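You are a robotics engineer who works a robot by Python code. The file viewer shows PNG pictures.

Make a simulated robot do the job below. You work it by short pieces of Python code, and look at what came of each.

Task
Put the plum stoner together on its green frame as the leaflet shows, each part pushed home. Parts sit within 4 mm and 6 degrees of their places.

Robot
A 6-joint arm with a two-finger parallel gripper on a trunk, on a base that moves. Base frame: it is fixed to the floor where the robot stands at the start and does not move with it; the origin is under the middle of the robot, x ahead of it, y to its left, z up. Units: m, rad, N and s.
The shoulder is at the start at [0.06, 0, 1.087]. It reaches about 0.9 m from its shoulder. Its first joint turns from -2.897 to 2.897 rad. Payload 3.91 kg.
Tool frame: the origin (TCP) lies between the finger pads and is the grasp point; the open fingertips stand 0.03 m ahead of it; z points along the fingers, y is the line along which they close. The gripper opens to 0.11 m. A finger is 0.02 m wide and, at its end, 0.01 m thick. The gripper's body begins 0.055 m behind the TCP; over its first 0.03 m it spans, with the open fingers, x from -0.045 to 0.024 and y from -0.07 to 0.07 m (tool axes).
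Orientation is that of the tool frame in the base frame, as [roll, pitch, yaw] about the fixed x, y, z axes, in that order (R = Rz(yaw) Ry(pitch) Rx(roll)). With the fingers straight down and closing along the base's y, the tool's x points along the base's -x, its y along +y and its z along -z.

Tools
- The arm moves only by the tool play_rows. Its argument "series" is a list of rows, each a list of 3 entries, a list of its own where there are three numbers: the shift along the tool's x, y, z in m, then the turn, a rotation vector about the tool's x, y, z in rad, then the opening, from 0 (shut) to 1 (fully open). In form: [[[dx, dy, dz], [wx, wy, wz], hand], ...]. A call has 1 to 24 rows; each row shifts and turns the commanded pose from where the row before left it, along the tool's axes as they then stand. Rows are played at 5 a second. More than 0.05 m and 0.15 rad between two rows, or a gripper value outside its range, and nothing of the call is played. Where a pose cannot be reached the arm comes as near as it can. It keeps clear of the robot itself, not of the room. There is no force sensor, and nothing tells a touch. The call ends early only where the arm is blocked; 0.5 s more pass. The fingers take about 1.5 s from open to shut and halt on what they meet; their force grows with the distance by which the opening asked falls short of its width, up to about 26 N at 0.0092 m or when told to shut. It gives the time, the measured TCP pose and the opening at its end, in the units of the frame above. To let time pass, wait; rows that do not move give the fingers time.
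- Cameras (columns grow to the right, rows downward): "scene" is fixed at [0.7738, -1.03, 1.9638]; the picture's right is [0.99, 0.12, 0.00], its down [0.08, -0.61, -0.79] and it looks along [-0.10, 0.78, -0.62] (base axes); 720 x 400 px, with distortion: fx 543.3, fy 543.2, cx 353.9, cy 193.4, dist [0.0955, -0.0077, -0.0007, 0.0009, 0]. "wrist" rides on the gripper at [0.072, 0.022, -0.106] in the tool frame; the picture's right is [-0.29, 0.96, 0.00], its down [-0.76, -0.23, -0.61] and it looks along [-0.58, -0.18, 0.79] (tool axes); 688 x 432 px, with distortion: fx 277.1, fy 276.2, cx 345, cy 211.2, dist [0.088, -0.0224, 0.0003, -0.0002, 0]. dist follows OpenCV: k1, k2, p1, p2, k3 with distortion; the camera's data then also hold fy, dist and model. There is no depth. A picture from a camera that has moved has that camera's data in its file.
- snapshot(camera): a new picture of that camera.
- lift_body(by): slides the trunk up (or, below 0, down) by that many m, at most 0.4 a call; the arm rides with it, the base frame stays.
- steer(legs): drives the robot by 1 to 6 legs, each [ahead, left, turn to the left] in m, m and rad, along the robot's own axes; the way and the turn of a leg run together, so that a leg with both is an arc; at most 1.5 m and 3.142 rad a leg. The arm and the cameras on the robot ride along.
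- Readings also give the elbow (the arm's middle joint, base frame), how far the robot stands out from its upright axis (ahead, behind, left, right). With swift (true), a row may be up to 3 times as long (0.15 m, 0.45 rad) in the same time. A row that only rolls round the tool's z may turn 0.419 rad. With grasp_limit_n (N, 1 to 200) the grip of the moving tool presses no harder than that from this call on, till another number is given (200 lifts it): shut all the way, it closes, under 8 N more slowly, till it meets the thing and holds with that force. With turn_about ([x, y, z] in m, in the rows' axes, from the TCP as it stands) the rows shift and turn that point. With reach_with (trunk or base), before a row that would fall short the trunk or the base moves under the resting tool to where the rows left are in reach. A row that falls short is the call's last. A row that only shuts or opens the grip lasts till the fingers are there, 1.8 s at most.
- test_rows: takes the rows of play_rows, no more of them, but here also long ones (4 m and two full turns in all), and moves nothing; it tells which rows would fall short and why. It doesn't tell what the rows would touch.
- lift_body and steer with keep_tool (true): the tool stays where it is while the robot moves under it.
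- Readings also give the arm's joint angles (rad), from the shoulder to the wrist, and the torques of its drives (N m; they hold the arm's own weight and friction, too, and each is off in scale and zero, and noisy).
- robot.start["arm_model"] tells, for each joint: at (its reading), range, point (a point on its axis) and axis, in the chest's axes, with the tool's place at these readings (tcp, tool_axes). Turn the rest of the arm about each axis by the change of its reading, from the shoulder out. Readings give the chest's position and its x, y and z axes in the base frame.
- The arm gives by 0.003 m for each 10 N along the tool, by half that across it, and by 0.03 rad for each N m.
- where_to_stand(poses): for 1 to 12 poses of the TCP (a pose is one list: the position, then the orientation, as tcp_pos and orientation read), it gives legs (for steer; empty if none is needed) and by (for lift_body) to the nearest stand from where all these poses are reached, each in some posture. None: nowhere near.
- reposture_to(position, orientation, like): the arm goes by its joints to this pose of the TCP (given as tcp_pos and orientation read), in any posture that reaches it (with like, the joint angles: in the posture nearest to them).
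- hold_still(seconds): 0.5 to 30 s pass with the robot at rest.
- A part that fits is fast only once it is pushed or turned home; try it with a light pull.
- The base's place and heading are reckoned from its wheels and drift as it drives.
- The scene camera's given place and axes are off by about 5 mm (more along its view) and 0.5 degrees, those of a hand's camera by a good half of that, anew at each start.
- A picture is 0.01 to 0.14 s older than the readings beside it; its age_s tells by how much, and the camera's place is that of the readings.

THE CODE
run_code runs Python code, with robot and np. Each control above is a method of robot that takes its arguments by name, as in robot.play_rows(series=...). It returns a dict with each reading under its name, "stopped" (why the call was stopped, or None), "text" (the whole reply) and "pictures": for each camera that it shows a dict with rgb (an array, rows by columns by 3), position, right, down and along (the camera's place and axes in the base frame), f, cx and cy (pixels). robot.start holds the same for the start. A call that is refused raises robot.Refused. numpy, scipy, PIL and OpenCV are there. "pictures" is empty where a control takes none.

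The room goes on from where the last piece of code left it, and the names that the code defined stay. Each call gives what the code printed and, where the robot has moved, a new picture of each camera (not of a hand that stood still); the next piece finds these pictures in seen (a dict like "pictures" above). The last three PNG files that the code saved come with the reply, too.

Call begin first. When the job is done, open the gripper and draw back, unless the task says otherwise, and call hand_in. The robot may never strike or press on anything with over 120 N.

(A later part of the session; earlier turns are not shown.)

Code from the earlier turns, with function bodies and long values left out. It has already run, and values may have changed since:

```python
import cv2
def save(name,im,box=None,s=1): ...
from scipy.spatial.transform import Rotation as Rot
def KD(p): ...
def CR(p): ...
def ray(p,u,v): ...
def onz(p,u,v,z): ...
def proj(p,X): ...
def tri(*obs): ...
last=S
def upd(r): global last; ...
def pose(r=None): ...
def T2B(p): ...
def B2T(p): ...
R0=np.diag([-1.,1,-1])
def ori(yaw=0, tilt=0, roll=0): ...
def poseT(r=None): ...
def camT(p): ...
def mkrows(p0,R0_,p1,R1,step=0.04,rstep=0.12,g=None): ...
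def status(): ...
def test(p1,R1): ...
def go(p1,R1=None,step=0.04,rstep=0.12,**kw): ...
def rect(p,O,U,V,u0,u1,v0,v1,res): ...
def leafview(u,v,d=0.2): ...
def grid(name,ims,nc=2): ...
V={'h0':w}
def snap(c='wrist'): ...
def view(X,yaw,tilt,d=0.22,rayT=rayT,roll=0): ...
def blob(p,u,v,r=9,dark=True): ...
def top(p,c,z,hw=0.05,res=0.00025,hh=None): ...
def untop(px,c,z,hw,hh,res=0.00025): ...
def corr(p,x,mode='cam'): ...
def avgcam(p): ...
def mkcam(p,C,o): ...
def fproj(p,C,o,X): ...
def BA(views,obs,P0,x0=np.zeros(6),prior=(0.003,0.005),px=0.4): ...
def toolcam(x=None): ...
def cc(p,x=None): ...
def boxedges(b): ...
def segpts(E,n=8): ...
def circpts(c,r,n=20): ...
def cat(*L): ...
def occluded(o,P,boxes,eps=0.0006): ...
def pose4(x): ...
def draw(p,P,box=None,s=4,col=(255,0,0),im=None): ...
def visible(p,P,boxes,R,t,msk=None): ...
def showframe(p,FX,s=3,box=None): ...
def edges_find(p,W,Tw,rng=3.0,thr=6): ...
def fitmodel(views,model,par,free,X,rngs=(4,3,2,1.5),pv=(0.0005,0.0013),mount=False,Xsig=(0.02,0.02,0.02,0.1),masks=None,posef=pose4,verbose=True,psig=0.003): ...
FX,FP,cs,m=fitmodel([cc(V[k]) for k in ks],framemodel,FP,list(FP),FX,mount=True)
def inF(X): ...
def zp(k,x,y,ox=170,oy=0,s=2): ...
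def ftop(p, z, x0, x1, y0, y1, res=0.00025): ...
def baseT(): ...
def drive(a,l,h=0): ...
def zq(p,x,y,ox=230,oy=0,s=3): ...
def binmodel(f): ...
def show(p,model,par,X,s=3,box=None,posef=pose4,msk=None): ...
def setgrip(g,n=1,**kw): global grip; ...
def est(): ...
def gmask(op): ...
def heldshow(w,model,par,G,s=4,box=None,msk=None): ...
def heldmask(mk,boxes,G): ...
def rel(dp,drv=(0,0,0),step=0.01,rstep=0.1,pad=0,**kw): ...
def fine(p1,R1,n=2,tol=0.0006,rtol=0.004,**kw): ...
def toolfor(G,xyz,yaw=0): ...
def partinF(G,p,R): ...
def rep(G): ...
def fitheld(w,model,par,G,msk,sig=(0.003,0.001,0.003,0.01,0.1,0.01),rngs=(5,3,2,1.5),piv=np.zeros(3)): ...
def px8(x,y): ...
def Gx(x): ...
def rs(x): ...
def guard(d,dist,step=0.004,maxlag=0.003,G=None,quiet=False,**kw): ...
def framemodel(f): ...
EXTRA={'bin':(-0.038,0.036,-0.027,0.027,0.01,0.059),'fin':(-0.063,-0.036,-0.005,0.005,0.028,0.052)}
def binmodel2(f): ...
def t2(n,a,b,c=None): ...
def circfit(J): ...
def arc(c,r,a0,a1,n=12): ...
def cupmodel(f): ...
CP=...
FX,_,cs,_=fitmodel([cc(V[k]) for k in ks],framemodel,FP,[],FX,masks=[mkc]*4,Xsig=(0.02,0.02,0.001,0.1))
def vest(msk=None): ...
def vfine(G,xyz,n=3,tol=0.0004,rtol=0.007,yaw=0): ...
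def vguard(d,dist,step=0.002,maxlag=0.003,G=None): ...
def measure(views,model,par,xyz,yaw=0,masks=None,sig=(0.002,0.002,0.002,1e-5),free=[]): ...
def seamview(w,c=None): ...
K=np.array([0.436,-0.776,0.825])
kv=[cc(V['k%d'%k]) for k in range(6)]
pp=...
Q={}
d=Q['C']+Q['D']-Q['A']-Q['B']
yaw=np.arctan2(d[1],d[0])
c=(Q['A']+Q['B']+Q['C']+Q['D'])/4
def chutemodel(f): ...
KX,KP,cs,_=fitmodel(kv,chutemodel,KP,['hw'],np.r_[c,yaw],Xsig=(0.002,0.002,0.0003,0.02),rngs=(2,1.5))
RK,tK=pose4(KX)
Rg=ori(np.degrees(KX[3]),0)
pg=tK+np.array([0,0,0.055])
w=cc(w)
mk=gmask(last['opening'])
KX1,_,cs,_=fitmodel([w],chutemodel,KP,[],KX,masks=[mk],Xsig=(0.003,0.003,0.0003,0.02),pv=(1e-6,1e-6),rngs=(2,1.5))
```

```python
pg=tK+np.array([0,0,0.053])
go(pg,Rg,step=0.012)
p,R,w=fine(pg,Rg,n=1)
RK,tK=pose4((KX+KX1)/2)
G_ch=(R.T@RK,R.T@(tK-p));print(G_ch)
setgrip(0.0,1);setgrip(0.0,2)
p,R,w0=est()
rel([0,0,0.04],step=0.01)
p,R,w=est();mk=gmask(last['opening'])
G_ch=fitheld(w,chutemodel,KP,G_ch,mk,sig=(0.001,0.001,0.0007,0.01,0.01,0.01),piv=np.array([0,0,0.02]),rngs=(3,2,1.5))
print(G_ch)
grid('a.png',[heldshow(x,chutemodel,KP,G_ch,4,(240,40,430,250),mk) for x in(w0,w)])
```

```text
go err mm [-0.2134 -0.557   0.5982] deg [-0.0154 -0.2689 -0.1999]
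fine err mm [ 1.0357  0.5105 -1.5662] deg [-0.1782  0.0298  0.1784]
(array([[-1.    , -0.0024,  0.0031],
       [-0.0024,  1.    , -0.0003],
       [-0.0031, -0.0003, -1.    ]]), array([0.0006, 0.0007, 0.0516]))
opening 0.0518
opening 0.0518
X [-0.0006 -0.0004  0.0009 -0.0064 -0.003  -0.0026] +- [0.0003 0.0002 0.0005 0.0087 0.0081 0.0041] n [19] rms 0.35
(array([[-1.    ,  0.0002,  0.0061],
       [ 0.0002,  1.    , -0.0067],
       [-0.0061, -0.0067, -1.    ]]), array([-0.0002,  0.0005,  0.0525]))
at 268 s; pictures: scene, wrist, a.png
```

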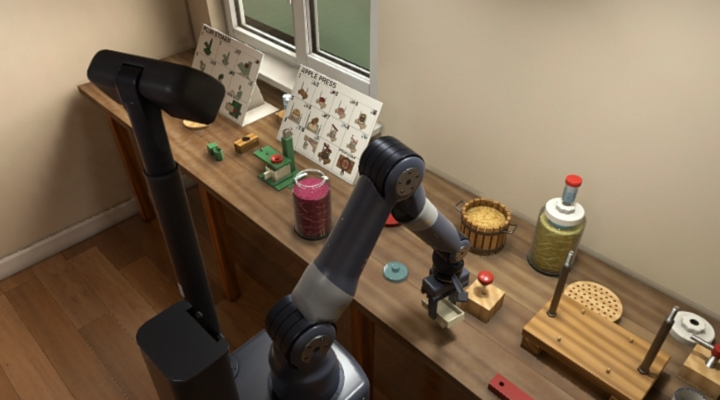

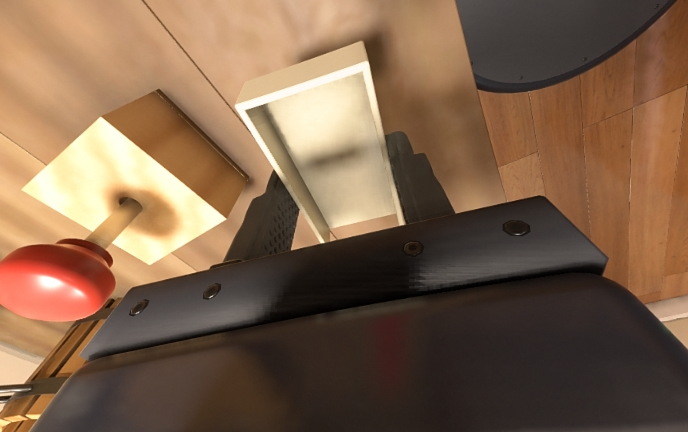

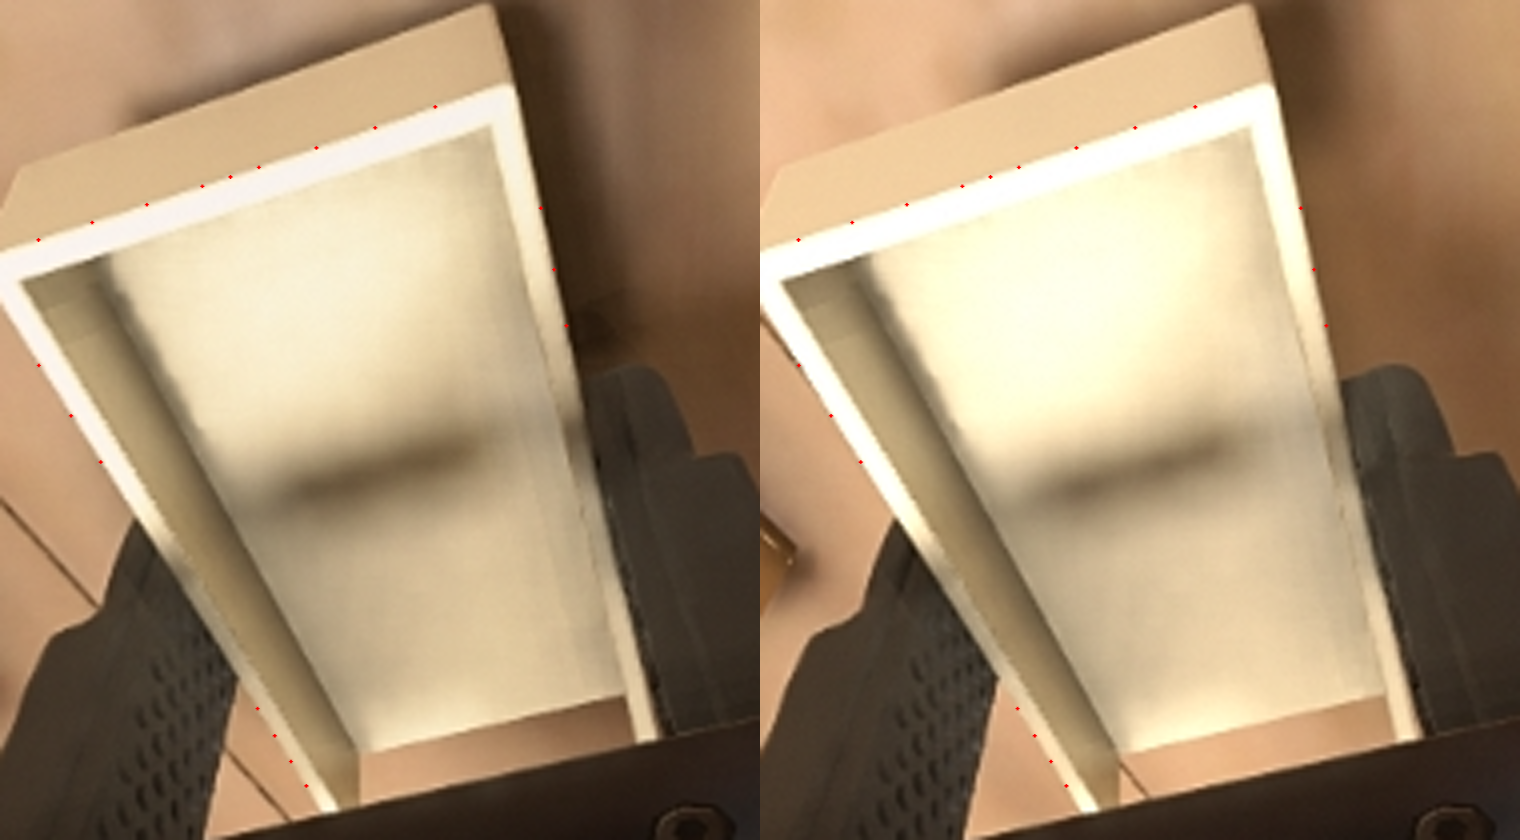

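```python
G_ch=(Rot.from_rotvec([0,-0.004,0]).as_matrix()@R0,np.array([0.0,0.0002,0.0522]));print(G_ch)
go([0.44,-0.76,1.05],Rg)
b=baseT()
go([b[0]+0.44,b[1]-0.03,1.17],ori(0,0))
r=upd(robot.steer(legs=[[0.0,0.86,0]]));print(baseT());status()
mkk=heldmask(gmask(last['opening']),[(-0.054,0.051,-0.026,0.026,0.024,0.054)],G_ch)
go([0.56,0.14,1.09],ori(0,0));V['g0']=snap()
save('a.png',show(cc(V['g0']),framemodel,FP,FX,4,(100,0,400,240),msk=mkk))
```

```text
(array([[-1.   ,  0.   ,  0.004],
       [ 0.   ,  1.   ,  0.   ],
       [-0.004,  0.   , -1.   ]]), array([0.    , 0.0002, 0.0522]))
go err mm [-1.8994 -0.8089 -0.2   ] deg [ 0.0859 -0.1187 -0.2572]
go err mm [ 0.0226 -1.136  -0.2   ] deg [0.0233 0.     0.034 ]
[ 0.0258  0.1704 -0.042 ]
t 276.7 tcpT [0.4702 0.142  1.1695] z [-0.002   0.0004 -1.    ] y [0.0014 1.     0.0004] open 0.0518 q [0.033, 0.222, 0.0, 1.475, 0.0, 1.445, -0.073]
go err mm [-0.6607 -1.8824  1.9   ] deg [ 0.0234  0.1146 -0.0807]
at 278 s; pictures: scene, wrist, a.png
```

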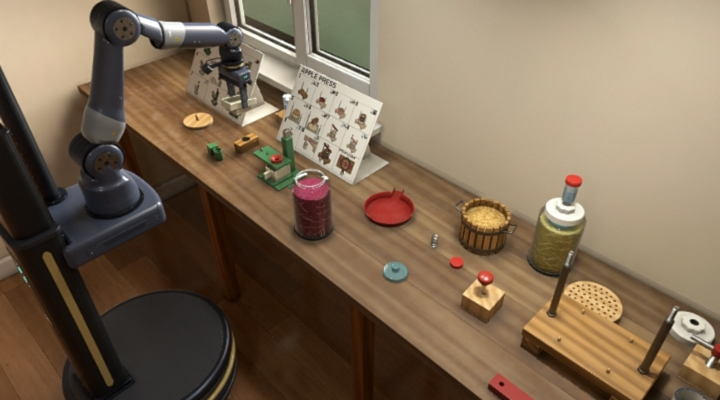

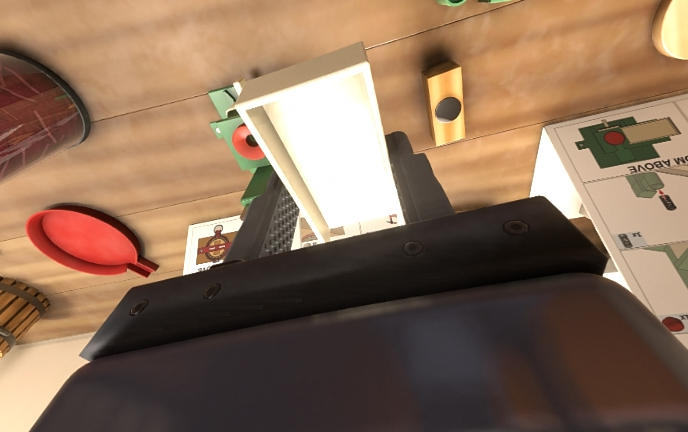

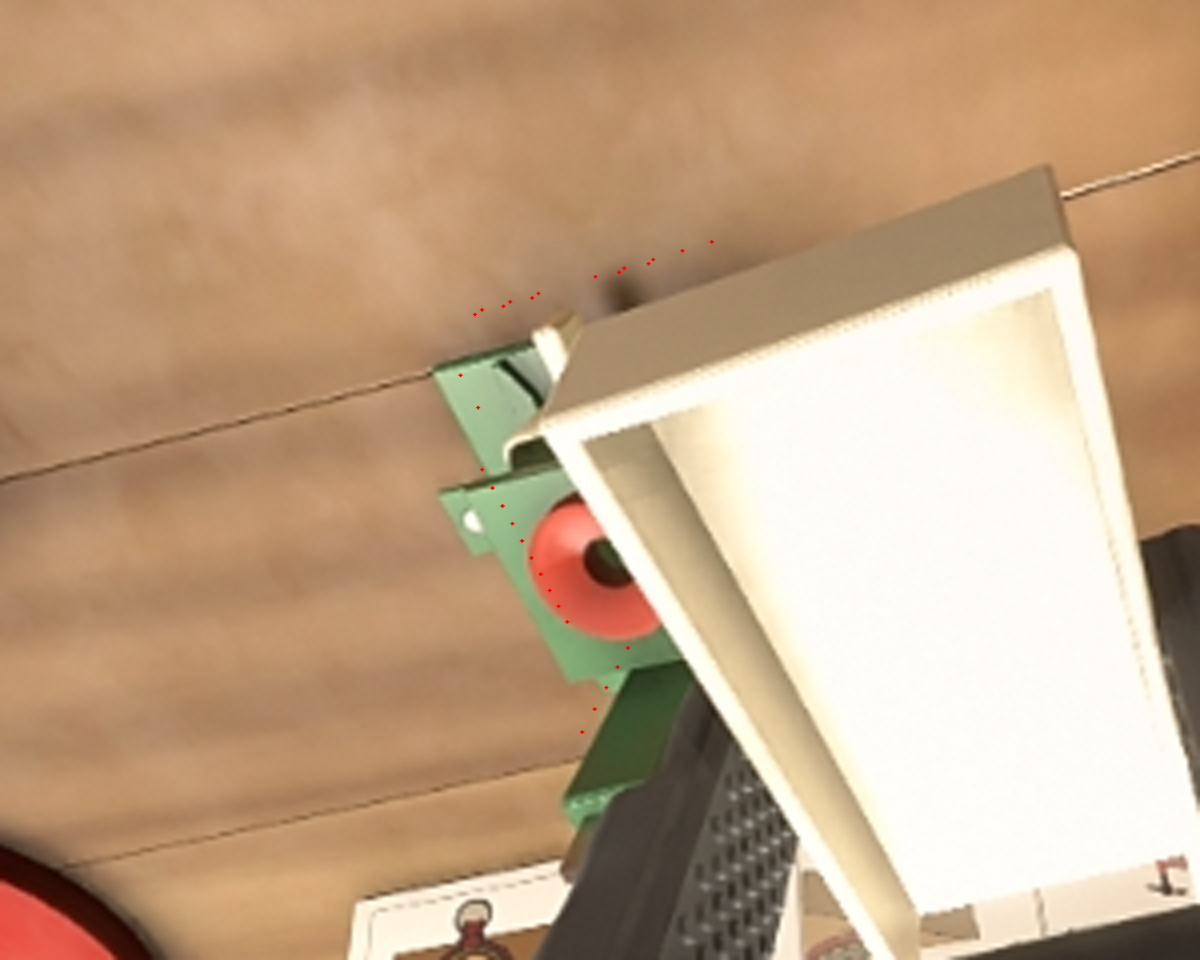

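```python
g0=cc(V['g0']);h=onz(g0,253,140,0.881);FX[:2]=h[:2];FX[3]=-0.044;print(h)
RF,tF=pose4(FX)
fm0=framemodel
def framemodel(f):
    P,T,B=fm0(f)
    if 'cup' in EXTRA:
        P,T=cat((P,T),circpts((0,0,0.0668+CP['z1']),CP['r'],28))
    return P,T,B
EXTRA['cup']=(-0.016,0.016,-0.016,0.016,0.076,0.088)
go(tF+RF@[-0.01,0.18,0.25],ori(0,0));V['g1']=snap()
go(tF+RF@[-0.11,0.05,0.25],ori(-92.5,0));V['g2']=snap()
go(tF+RF@[-0.085,0.05,0.17],ori(-92.5,0));V['g3']=snap()
ks=['g0','g1','g2','g3']
FX,_,cs,_=fitmodel([cc(V[k]) for k in ks],framemodel,FP,[],FX,masks=[mkk]*4,Xsig=(0.02,0.02,0.001,0.1),rngs=(5,3,2,1.5))
RF,tF=pose4(FX);status()
grid('a.png',[show(c,framemodel,FP,FX,3,msk=mkk) for c in cs],2)
```

```text
[0.5888 0.0159 0.881 ]
go err mm [ 1.4465  1.4111 -0.7954] deg [-0.0911  0.2292 -0.0805]
go err mm [-2.2457  0.074  -0.5954] deg [ 0.2711 -0.3889  0.3908]
go err mm [ 0.2062  0.0026 -0.0954] deg [-0.4569  0.0438 -0.124 ]
X [ 0.5901  0.0144  0.7985 -0.0506] +- [0.0003 0.0004 0.0004 0.0018] n [34, 119, 120, 86] rms 0.54
t 283.5 tcpT [0.5063 0.0696 0.9697] z [-0.0008 -0.008  -1.    ] y [ 0.999  -0.0458 -0.0004] open 0.0518 q [0.192, 0.597, 0.0, 1.634, -0.01, 0.909, 1.389]
at 284 s; pictures: scene, wrist, a.png
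```

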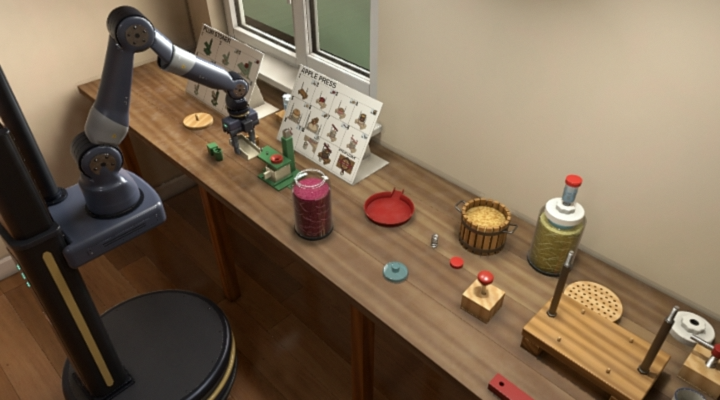

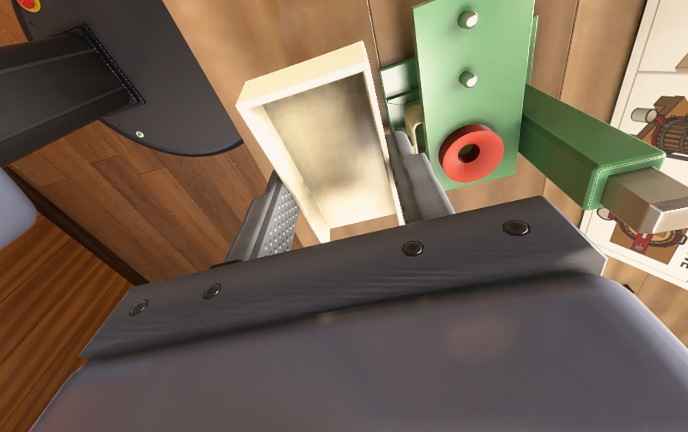

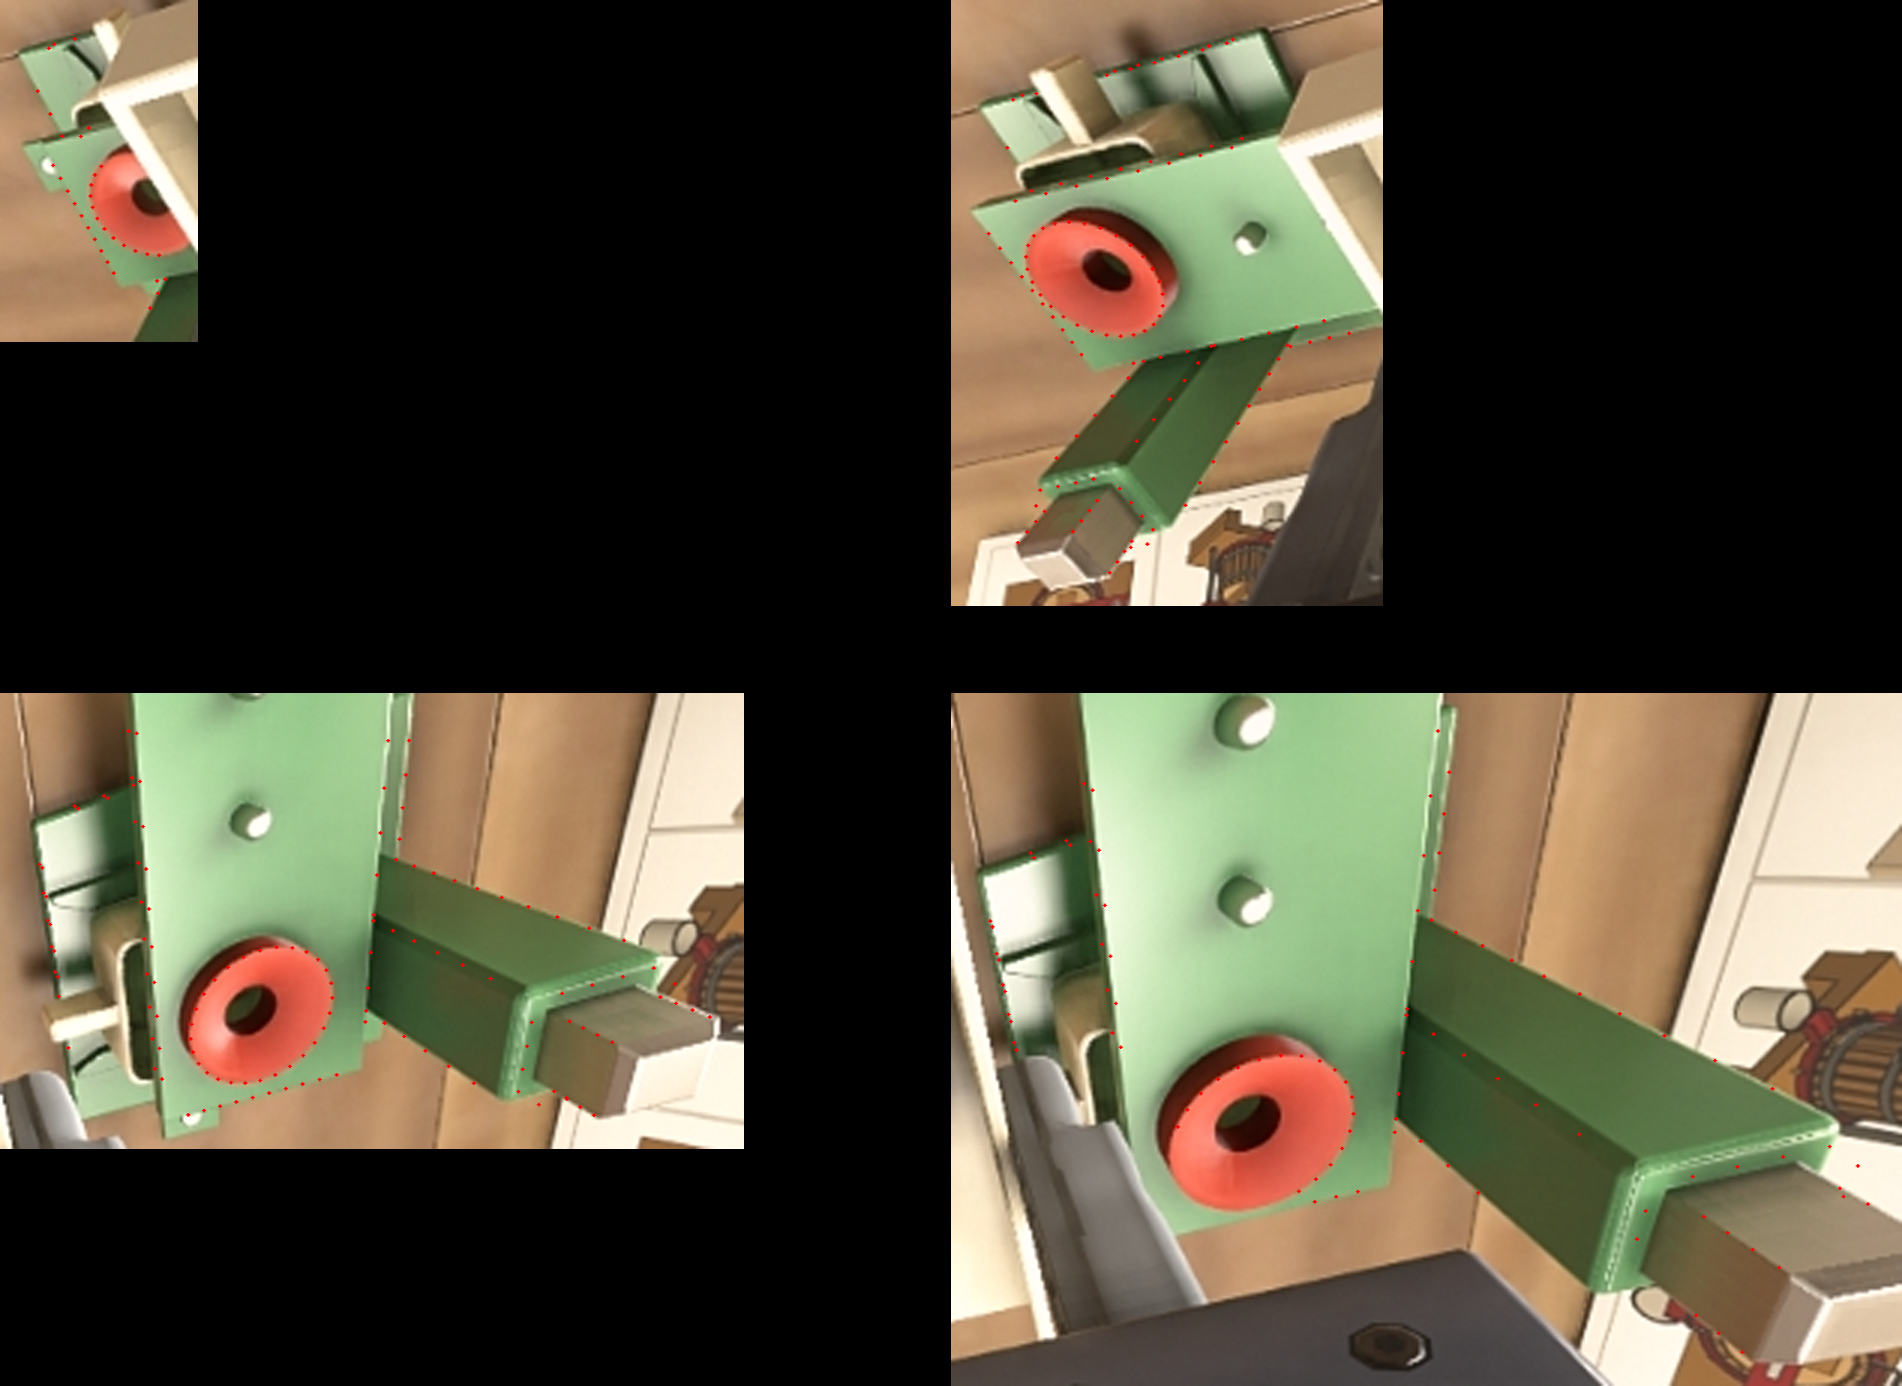

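```python
def framemodel(f):
    plate=(f['px0'],f['px1'],-f['pw'],f['pw'],0,f['pz']);shelf=(f['sx0'],f['sx1'],f['sy0'],f['sy1'],f['sz0'],f['sz1'])
    col=(f['cx']-0.0148,f['cx']+0.0148,-0.0148,0.0148,f['pz'],f['cz']);peg=(f['cx']-f['gw'],f['cx']+f['gw'],-f['gw'],f['gw'],f['cz'],f['gz'])
    L=[segpts(boxedges(plate)[:4],10),segpts(boxedges(shelf)[:8],12),circpts((0,0,0.0668+CP['z1']),CP['r'],28)]
    if 'head' not in EXTRA: L.append(segpts(boxedges(peg)[8:],5))
    P,T=cat(*L)
    return P,T,[(plate[0],plate[1],plate[2],plate[3],0,0.009),shelf,col,peg]+list(EXTRA.values())
FX,FP,cs,_=fitmodel([cc(V[k]) for k in ks],framemodel,FP,['cx','gw'],FX,masks=[mkk]*4,Xsig=(0.02,0.02,0.001,0.1),rngs=(3,2,1.5))
RF,tF=pose4(FX)
CS=dict(zip(ks,cs))
print('pins',[(inF(onz(CS['g3'],u,v,tF[2]+0.0865))*1000).round(1) for u,v in[(471.3,20),(472,80)]])
grid('b.png',[ftop(CS['g3'],z,-0.02,0.02,0.035,0.105,0.0001) for z in (0.0756,0.0865)],1)
CURMASK=mkk
YK=-np.pi/2
p1,R1=toolfor(G_ch,(0,0.0707,0.0756+0.04),YK);go(p1,R1,step=0.02)
p1,R1=toolfor(G_ch,(0,0.0707,0.0756+0.017),YK);go(p1,R1,step=0.01)
p,R,w=vest();print(partinF(G_ch,p,R));p,R,_=est();print(partinF(G_ch,p,R))
save('a.png',show(w,framemodel,FP,FX,3,(200,0,600,260),msk=mkk))
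```

```text
X [ 0.59    0.0143  0.7984 -0.0516] +- [0.0004 0.0004 0.0005 0.0022] n [29, 89, 93, 65] rms 0.52
{'cx': 0.0521, 'gw': 0.009}
pins [array([ 0.3, 86.6, 86.5]), array([ 0.8, 54.8, 86.5])]
go err mm [ 2.5469 -0.7408 -0.4481] deg [ 0.2812 -0.1065 -0.2393]
go err mm [-0.0065 -0.07    2.9519] deg [ 0.0143  0.2628 -0.295 ]
(array([-0.0005,  0.0714,  0.0943]), array([ -0.1816,   0.1605, -90.2768]))
(array([-0.0009,  0.0705,  0.0946]), array([ -0.2411,   0.1277, -90.2924]))
at 286 s; pictures: scene, wrist, b.png, a.png
```

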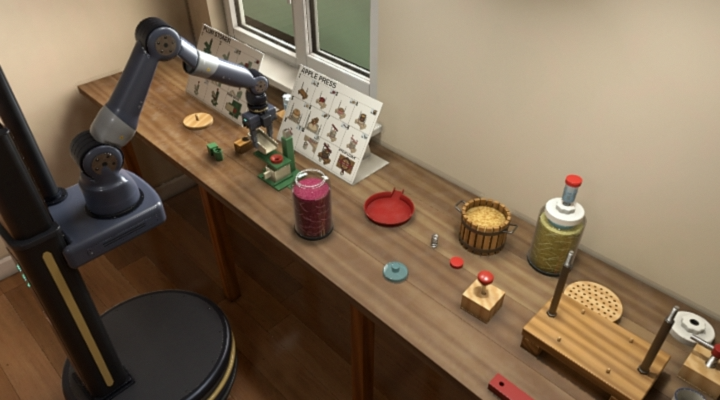

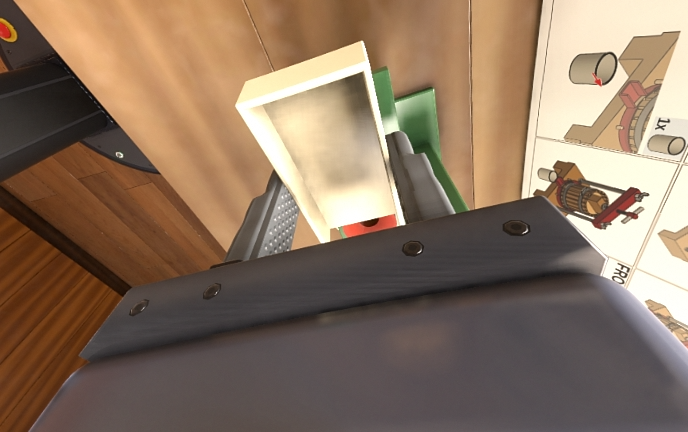

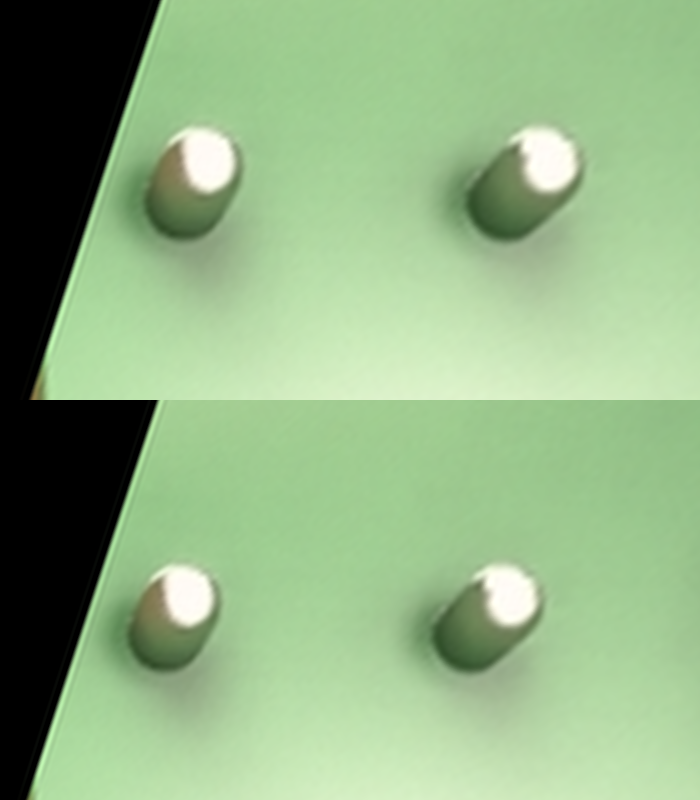

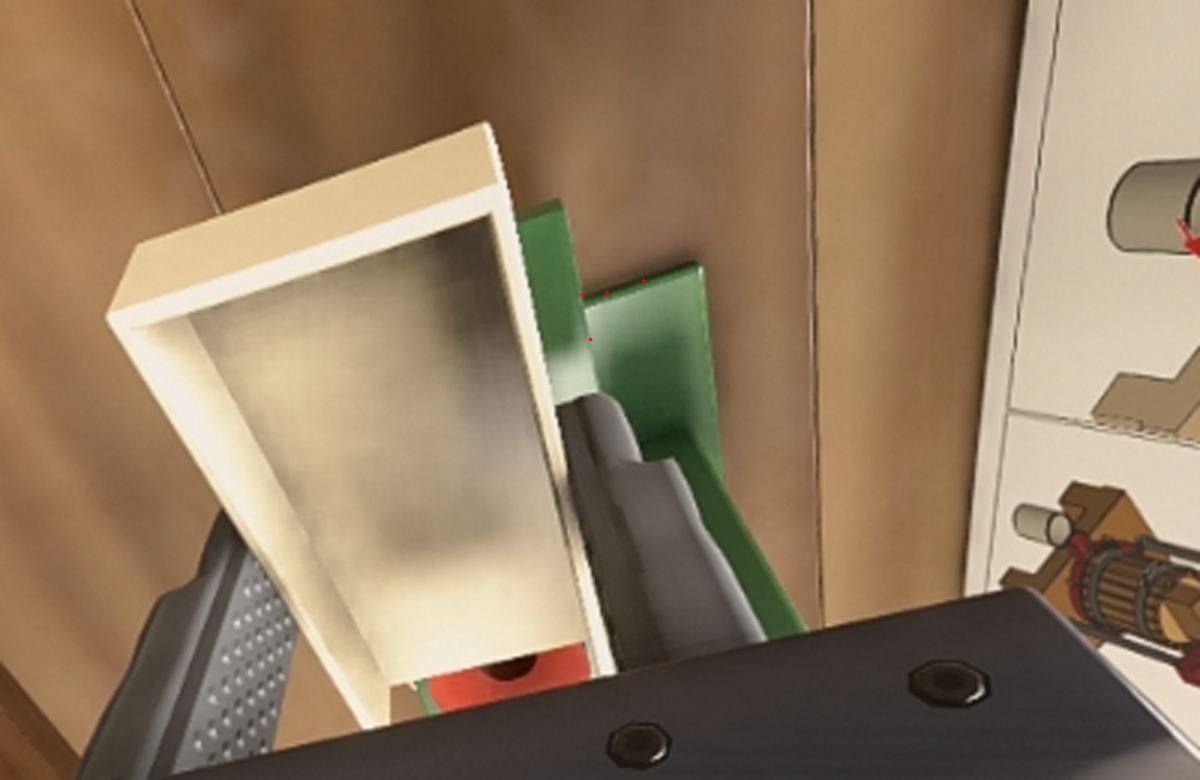

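```python
RK0,tK0=pose4(KX)
for uv in[(522,191),(1008,428)]: print('foot',(RK0.T@(onz(*zq(kv[3],*uv,255,25,8),0.7997)-tK0)*1000).round(1))
mkk=np.full((432,688),255,np.uint8)
cv2.fillPoly(mkk,[np.array([(232,105),(243,77),(364,37),(372,62),(388,128),(408,127),(417,150),(429,151),(460,210),(548,191),(615,255),(688,330),(688,432),(0,432),(75,355),(130,282),(220,258),(240,203),(268,166)])],0)
mkk=cv2.erode(mkk,np.ones((3,3)));CURMASK=mkk
p,R,w=vfine(G_ch,(0,0.0708,0.0756+0.014),yaw=YK,rtol=0.005,n=4)
save('a.png',show(w,framemodel,FP,FX,3,(200,0,600,260),msk=mkk))
```

```text
foot [-27.4  17.8   0.1]
foot [30.9 18.4  0.1]
  part [-0.6 71.4 94.3] [ -0.18   0.16 -90.28]
  part [-0.8 71.6 89.1] [ -0.02   0.31 -90.25]
  part [-0.1 71.7 90.1] [  0.     0.33 -90.24]
  part [-0.  71.3 90. ] [  0.1    0.41 -90.26]
  part [ 0.1 68.9 89.5] [ -0.11  -0.13 -89.67]
at 289 s; pictures: scene, wrist, a.png
```

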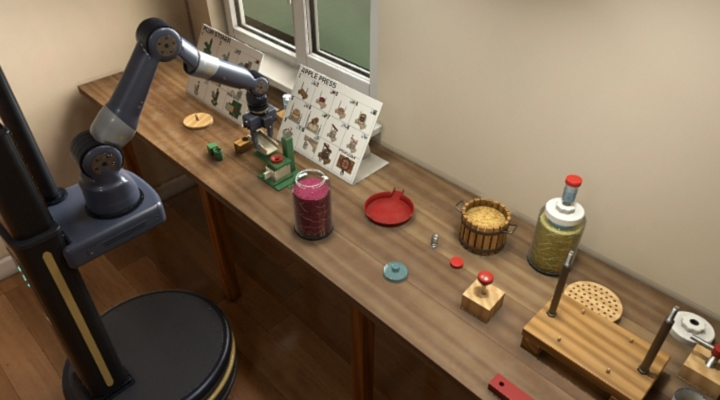

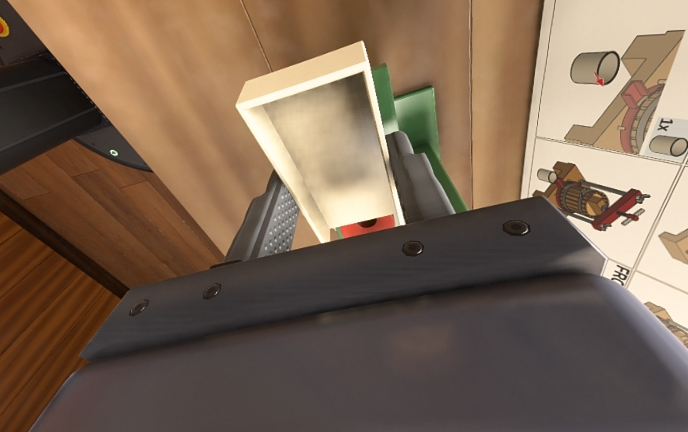

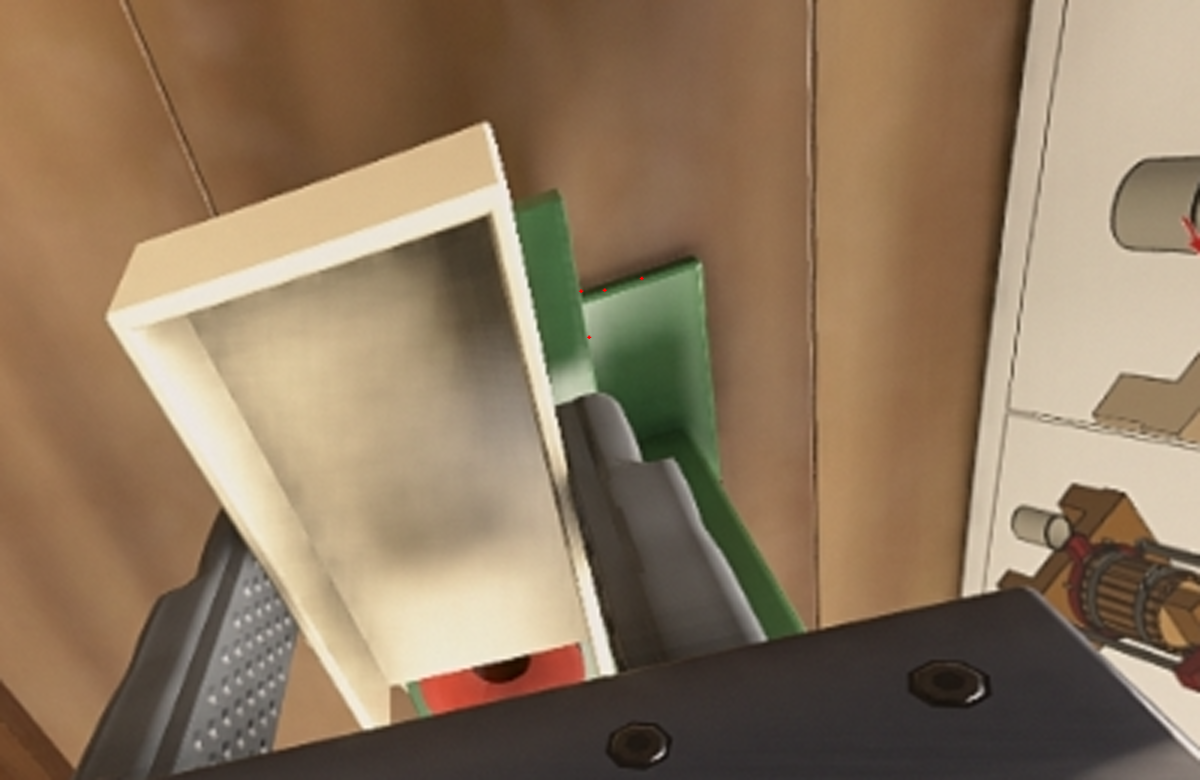

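```python
fm1=framemodel
def framemodel(f):
    P,T,B=fm1(f)
    x1,y1,z=f['sx1'],f['sy1'],f['sz1']
    P,T=cat((P,T),segpts([((x1,y1+0.001,z),(x1,y1-0.04,z))],12),segpts([((x1,y1,z),(x1-0.01,y1,z))],6))
    return P,T,B
p,R,w=vfine(G_ch,(0,0.0714,0.0756+0.014),yaw=YK,rtol=0.009,n=3)
save('a.png',show(w,framemodel,FP,FX,5,(320,30,500,250),msk=mkk))
ok,p,R,w=vguard([0,0,-1],0.018,0.002,0.0025,G_ch)
```

```text
part [ 0.5 67.3 90. ] [ -0.16  -0.22 -89.68]
  part [-0.  69.5 90.1] [ -0.23  -0.47 -89.79]
  part [ 0.1 72.3 88. ] [ -0.33  -0.41 -89.73]
  part [ 0.3 71.7 89.2] [ -0.33  -0.36 -89.69]
cmd 2.0 lag 0.5 part [ 0.  71.8 87.7] [ -0.4  -0.4 -89.7] tq [-0.3, -22.3, 0.0, -4.6, 0.0, -0.0, 0.0] 0.0518
cmd 4.0 lag 0.9 part [ 0.2 71.5 86.1] [ -0.4  -0.4 -89.7] tq [0.3, -22.3, 0.0, -4.5, 0.0, -0.1, -0.0] 0.0518
cmd 6.0 lag 1.1 part [-0.2 71.8 84.3] [ -0.4  -0.4 -89.7] tq [0.0, -22.2, 0.0, -4.6, 0.0, 0.0, -0.0] 0.0518
cmd 8.0 lag 0.4 part [ 0.2 71.8 81.6] [ -0.3  -0.3 -89.7] tq [0.7, -22.0, 0.1, -4.9, 0.0, 0.1, -0.1] 0.0518
cmd 10.0 lag -0.0 part [-0.2 71.9 79.2] [ -0.3  -0.3 -89.7] tq [0.0, -22.2, 0.0, -4.6, 0.0, 0.0, -0.0] 0.0518
cmd 12.0 lag 1.0 part [ 0.2 71.7 78.2] [ -0.   -0.  -89.7] tq [-0.1, -21.9, 0.1, -3.9, 0.0, -0.0, -0.0] 0.0518
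cmd 14.0 lag 3.0 part [ 0.3 71.6 78.1] [ -0.   -0.1 -89.7] tq [-0.6, -19.7, 0.0, -3.1, 0.1, 0.2, -0.1] 0.0518
guard halt
at 295 s; pictures: scene, wrist, a.png
```

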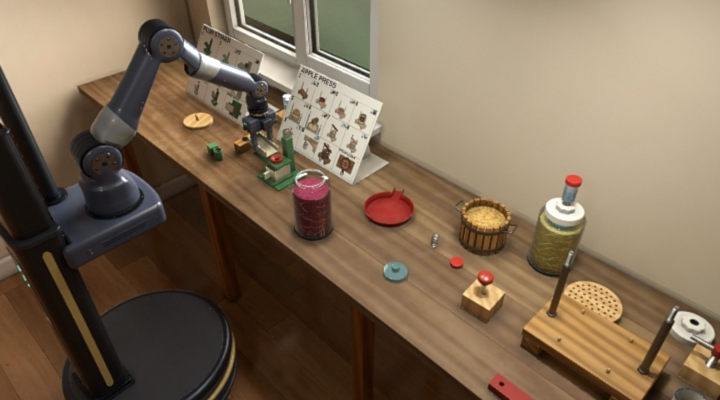

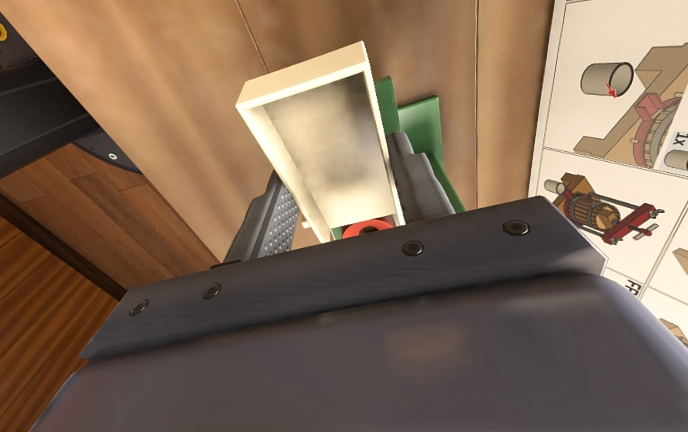

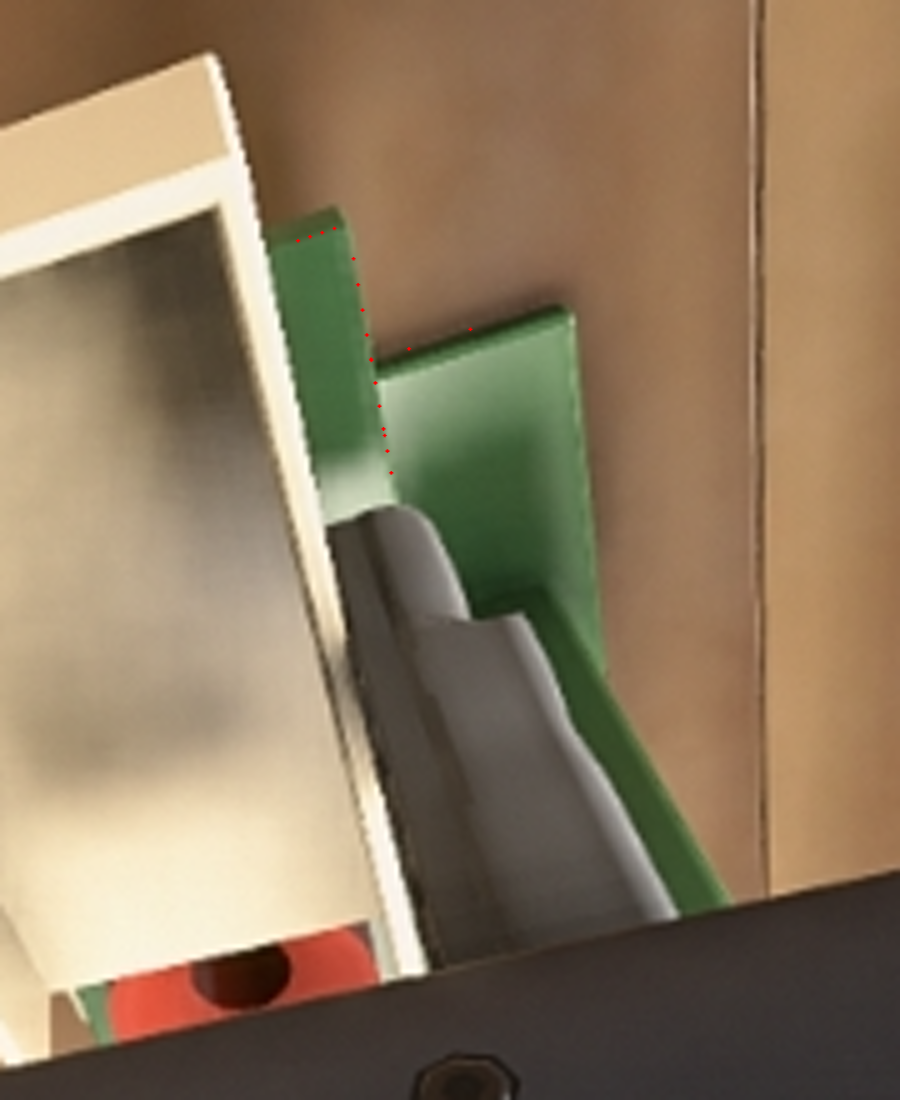

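```python
ok,p,R,w=vguard([0,0,-1],0.006,0.002,0.007,G_ch)
rel([0,0,0.0085],step=0.003,pad=1)
p,R,w=vest();print(partinF(G_ch,p,R),last['joint torques'])
ok,p,R,w=vguard([0,0,1],0.004,0.001,0.003,G_ch)
```

```text
cmd 2.0 lag 2.0 part [ 0.3 71.6 78.2] [ -0.   -0.1 -89.7] tq [-0.6, -17.3, 0.0, -2.4, 0.1, 0.1, -0.1] 0.0518
cmd 4.0 lag 4.0 part [ 0.3 71.6 78.2] [ -0.   -0.1 -89.7] tq [-0.6, -14.5, -0.0, -1.8, 0.1, 0.1, -0.0] 0.0518
cmd 6.0 lag 6.0 part [ 0.3 71.6 78.2] [ -0.   -0.1 -89.7] tq [-0.6, -12.0, 0.0, -1.1, 0.1, -0.1, 0.0] 0.0518
(array([0.0003, 0.0716, 0.0782]), array([ -0.0496,  -0.0537, -89.7253])) [-0.76, -22.96, 0.01, -3.83, 0.08, 0.26, -0.01]
cmd 1.0 lag 1.0 part [ 0.3 71.6 78.2] [ -0.1  -0.1 -89.7] tq [-0.8, -23.4, -0.0, -4.3, 0.1, 0.3, 0.0] 0.0518
cmd 2.0 lag 2.0 part [ 0.3 71.6 78.2] [ -0.1  -0.1 -89.7] tq [-0.8, -25.8, 0.0, -4.4, 0.0, 0.5, 0.0] 0.0518
cmd 3.0 lag -0.0 part [-0.2 71.8 81.2] [ -0.3  -0.5 -89.7] tq [-0.5, -21.6, 0.1, -4.6, -0.0, 0.2, 0.0] 0.0518
cmd 4.0 lag 1.4 part [-0.2 71.8 80.8] [ -0.3  -0.3 -89.7] tq [0.6, -22.1, 0.1, -4.6, 0.0, 0.1, -0.0] 0.0518
at 299 s; pictures: scene, wrist
```

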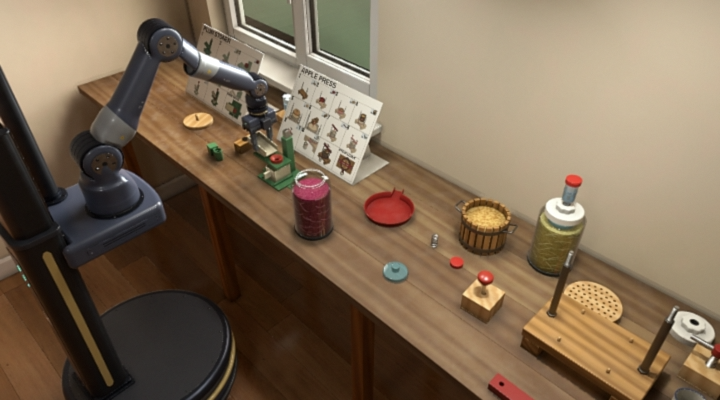

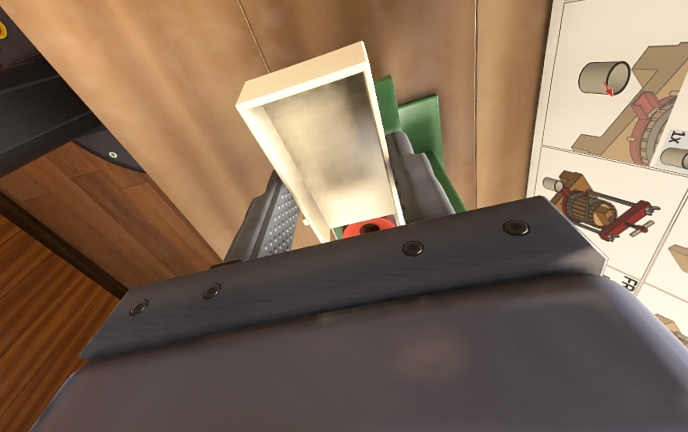

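```python
ok,p,R,w=vguard([0,0,-1],0.011,0.001,0.007,G_ch)
```

```text
cmd 1.0 lag 1.0 part [-0.2 71.7 80.8] [ -0.3  -0.3 -89.7] tq [0.1, -22.4, 0.0, -4.6, 0.0, 0.0, -0.0] 0.0518
cmd 2.0 lag 2.1 part [-0.1 71.4 80.9] [ -0.3  -0.3 -89.7] tq [0.3, -22.7, 0.1, -4.8, 0.0, -0.0, -0.0] 0.0518
cmd 3.0 lag 1.3 part [ 0.1 72.1 79.1] [ -0.4  -0.4 -89.7] tq [-0.1, -22.6, 0.1, -4.6, 0.1, -0.0, -0.0] 0.0518
cmd 4.0 lag 1.5 part [ 0.3 71.8 78.2] [ -0.3  -0.3 -89.7] tq [0.3, -22.7, 0.0, -4.7, 0.0, -0.0, -0.0] 0.0518
cmd 5.0 lag 2.4 part [ 0.1 71.9 78.2] [ -0.2  -0.4 -89.7] tq [0.1, -21.5, 0.1, -3.9, 0.1, 0.1, -0.1] 0.0518
cmd 6.0 lag 3.4 part [ 0.1 71.9 78.2] [ -0.1  -0.1 -89.7] tq [0.6, -20.1, -0.0, -3.8, -0.2, -0.0, -0.0] 0.0518
cmd 7.0 lag 4.4 part [ 0.1 71.9 78.2] [ -0.1  -0.  -89.7] tq [0.9, -18.4, -0.0, -3.5, -0.1, -0.1, -0.0] 0.0518
cmd 8.0 lag 5.3 part [ 0.1 71.9 78.1] [ -0.1  -0.2 -89.7] tq [-0.5, -17.1, -0.0, -2.5, 0.0, 0.1, 0.0] 0.0518
cmd 9.0 lag 6.4 part [ 0.1 72.  78.1] [ -0.   -0.1 -89.7] tq [-0.5, -15.5, -0.0, -2.3, 0.1, 0.1, -0.0] 0.0518
cmd 10.0 lag 7.4 part [ 0.1 72.  78.1] [ -0.   -0.1 -89.7] tq [-0.6, -14.5, -0.1, -1.8, 0.1, -0.0, -0.0] 0.0518
guard halt
at 304 s; pictures: scene, wrist
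```

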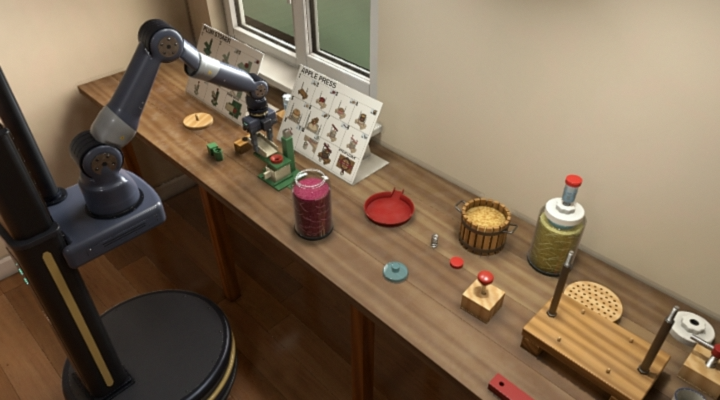

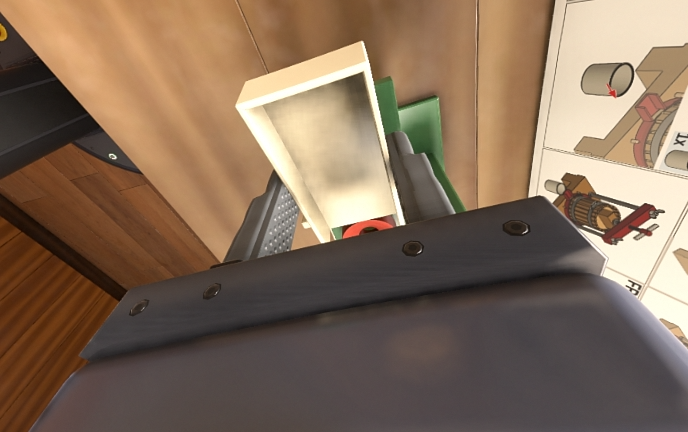

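```python
def pulltest(G,free,n=12,lim=1.7,first=0.0,d=(0,0,1),step=0.0007):
    d=np.array(d,float)
    if first: rel(d*first,step=0.002,pad=1)
    p0,_,_=vest();tot=0
    for i in range(n):
        rel(d*step,pad=1);tot+=step;p,R,w=vest();a,b=partinF(G,p,R);tq=last['joint torques']
        print('up %.1f part %s %s'%(tot*1000,(a*1000).round(1),b.round(1)),[round(t,1) for t in tq])
        if tq[1]<free-lim: print('holds');return True,tot
        if (p-p0)@d>0.0012: print('came loose');return False,tot
    return None,tot
res_,tot=pulltest(G_ch,-22.3,first=0.004)
```

```text
up 0.7 part [-0.3 72.1 78.1] [ -0.2  -0.3 -89.8] [-0.8, -21.5, 0.0, -3.6, -0.1, 0.0, 0.0]
up 1.4 part [-0.4 72.1 78.1] [ -0.2  -0.3 -89.7] [-0.3, -20.7, 0.1, -3.7, 0.1, 0.2, -0.1]
up 2.1 part [-0.3 71.8 78.1] [ -0.2  -0.3 -89.7] [0.5, -22.0, 0.0, -4.6, -0.1, 0.0, -0.0]
up 2.8 part [-0.2 71.8 79.5] [ -0.2  -0.4 -89.7] [-0.3, -22.7, 0.0, -4.0, -0.0, 0.1, 0.0]
came loose
at 307 s; pictures: scene, wrist
```

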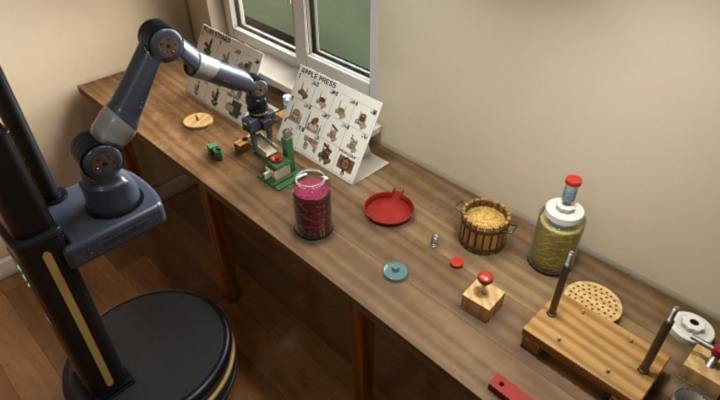

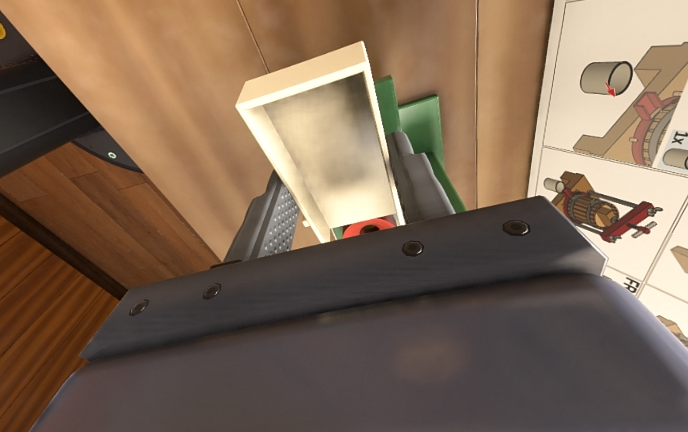

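```python
rel(RF@[0.0004,-0.0003,0],pad=1)
ok,p,R,w=vguard([0,0,-1],0.013,0.0015,0.0105,G_ch)
res_,tot=pulltest(G_ch,-22.3,first=0.007)
```

```text
cmd 1.5 lag 1.8 part [ 0.5 71.5 78.1] [ -0.3  -0.3 -89.6] tq [-0.0, -21.6, 0.0, -4.5, 0.1, -0.1, -0.0] 0.0518
cmd 3.0 lag 3.3 part [ 0.5 71.5 78.1] [ -0.1  -0.3 -89.7] tq [-0.2, -19.9, -0.0, -3.6, 0.1, 0.1, -0.0] 0.0518
cmd 4.5 lag 5.1 part [ 0.4 71.7 78.4] [ -0.2  -0.3 -89.7] tq [-0.4, -18.5, 0.0, -3.2, 0.1, 0.1, -0.0] 0.0518
cmd 6.0 lag 6.7 part [ 0.4 71.7 78.5] [ -0.1  -0.2 -89.6] tq [-0.4, -16.0, 0.1, -2.5, 0.1, 0.0, -0.1] 0.0518
cmd 7.5 lag 8.2 part [ 0.4 71.7 78.5] [ -0.1  -0.2 -89.6] tq [-0.6, -15.1, 0.0, -1.9, 0.1, -0.1, -0.0] 0.0518
cmd 9.0 lag 9.7 part [ 0.4 71.7 78.5] [ -0.1  -0.2 -89.6] tq [-0.6, -12.2, 0.0, -1.3, 0.1, -0.1, -0.0] 0.0518
cmd 10.5 lag 11.2 part [ 0.4 71.7 78.5] [ -0.1  -0.2 -89.6] tq [-0.6, -11.4, 0.1, -0.8, 0.1, -0.2, -0.0] 0.0518
guard halt
up 0.7 part [ 0.4 71.7 78.5] [ -0.2  -0.1 -89.6] [0.9, -20.4, 0.0, -3.9, -0.1, -0.2, -0.0]
up 1.4 part [ 0.5 71.7 78.5] [ -0.2  -0.1 -89.6] [0.6, -20.2, 0.1, -4.0, -0.1, -0.1, -0.0]
up 2.1 part [ 0.2 71.7 78.6] [ -0.3  -0.2 -89.6] [1.3, -20.8, 0.1, -4.4, -0.1, 0.0, -0.1]
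up 2.8 part [ 0.3 71.1 78.7] [ -0.3  -0.3 -89.7] [-0.5, -22.5, 0.0, -4.6, -0.1, 0.0, 0.0]
up 3.5 part [ 0.5 71.2 78.7] [ -0.3  -0.4 -89.7] [0.2, -22.5, 0.0, -4.8, 0.1, 0.0, -0.0]
up 4.2 part [ 0.1 71.3 79.1] [ -0.3  -0.4 -89.7] [0.0, -22.3, 0.0, -4.6, 0.0, 0.0, -0.0]
up 4.9 part [ 0.2 71.  80.4] [ -0.3  -0.4 -89.7] [0.6, -22.7, 0.0, -4.8, 0.1, 0.1, -0.1]
came loose
at 316 s; pictures: scene, wrist
```

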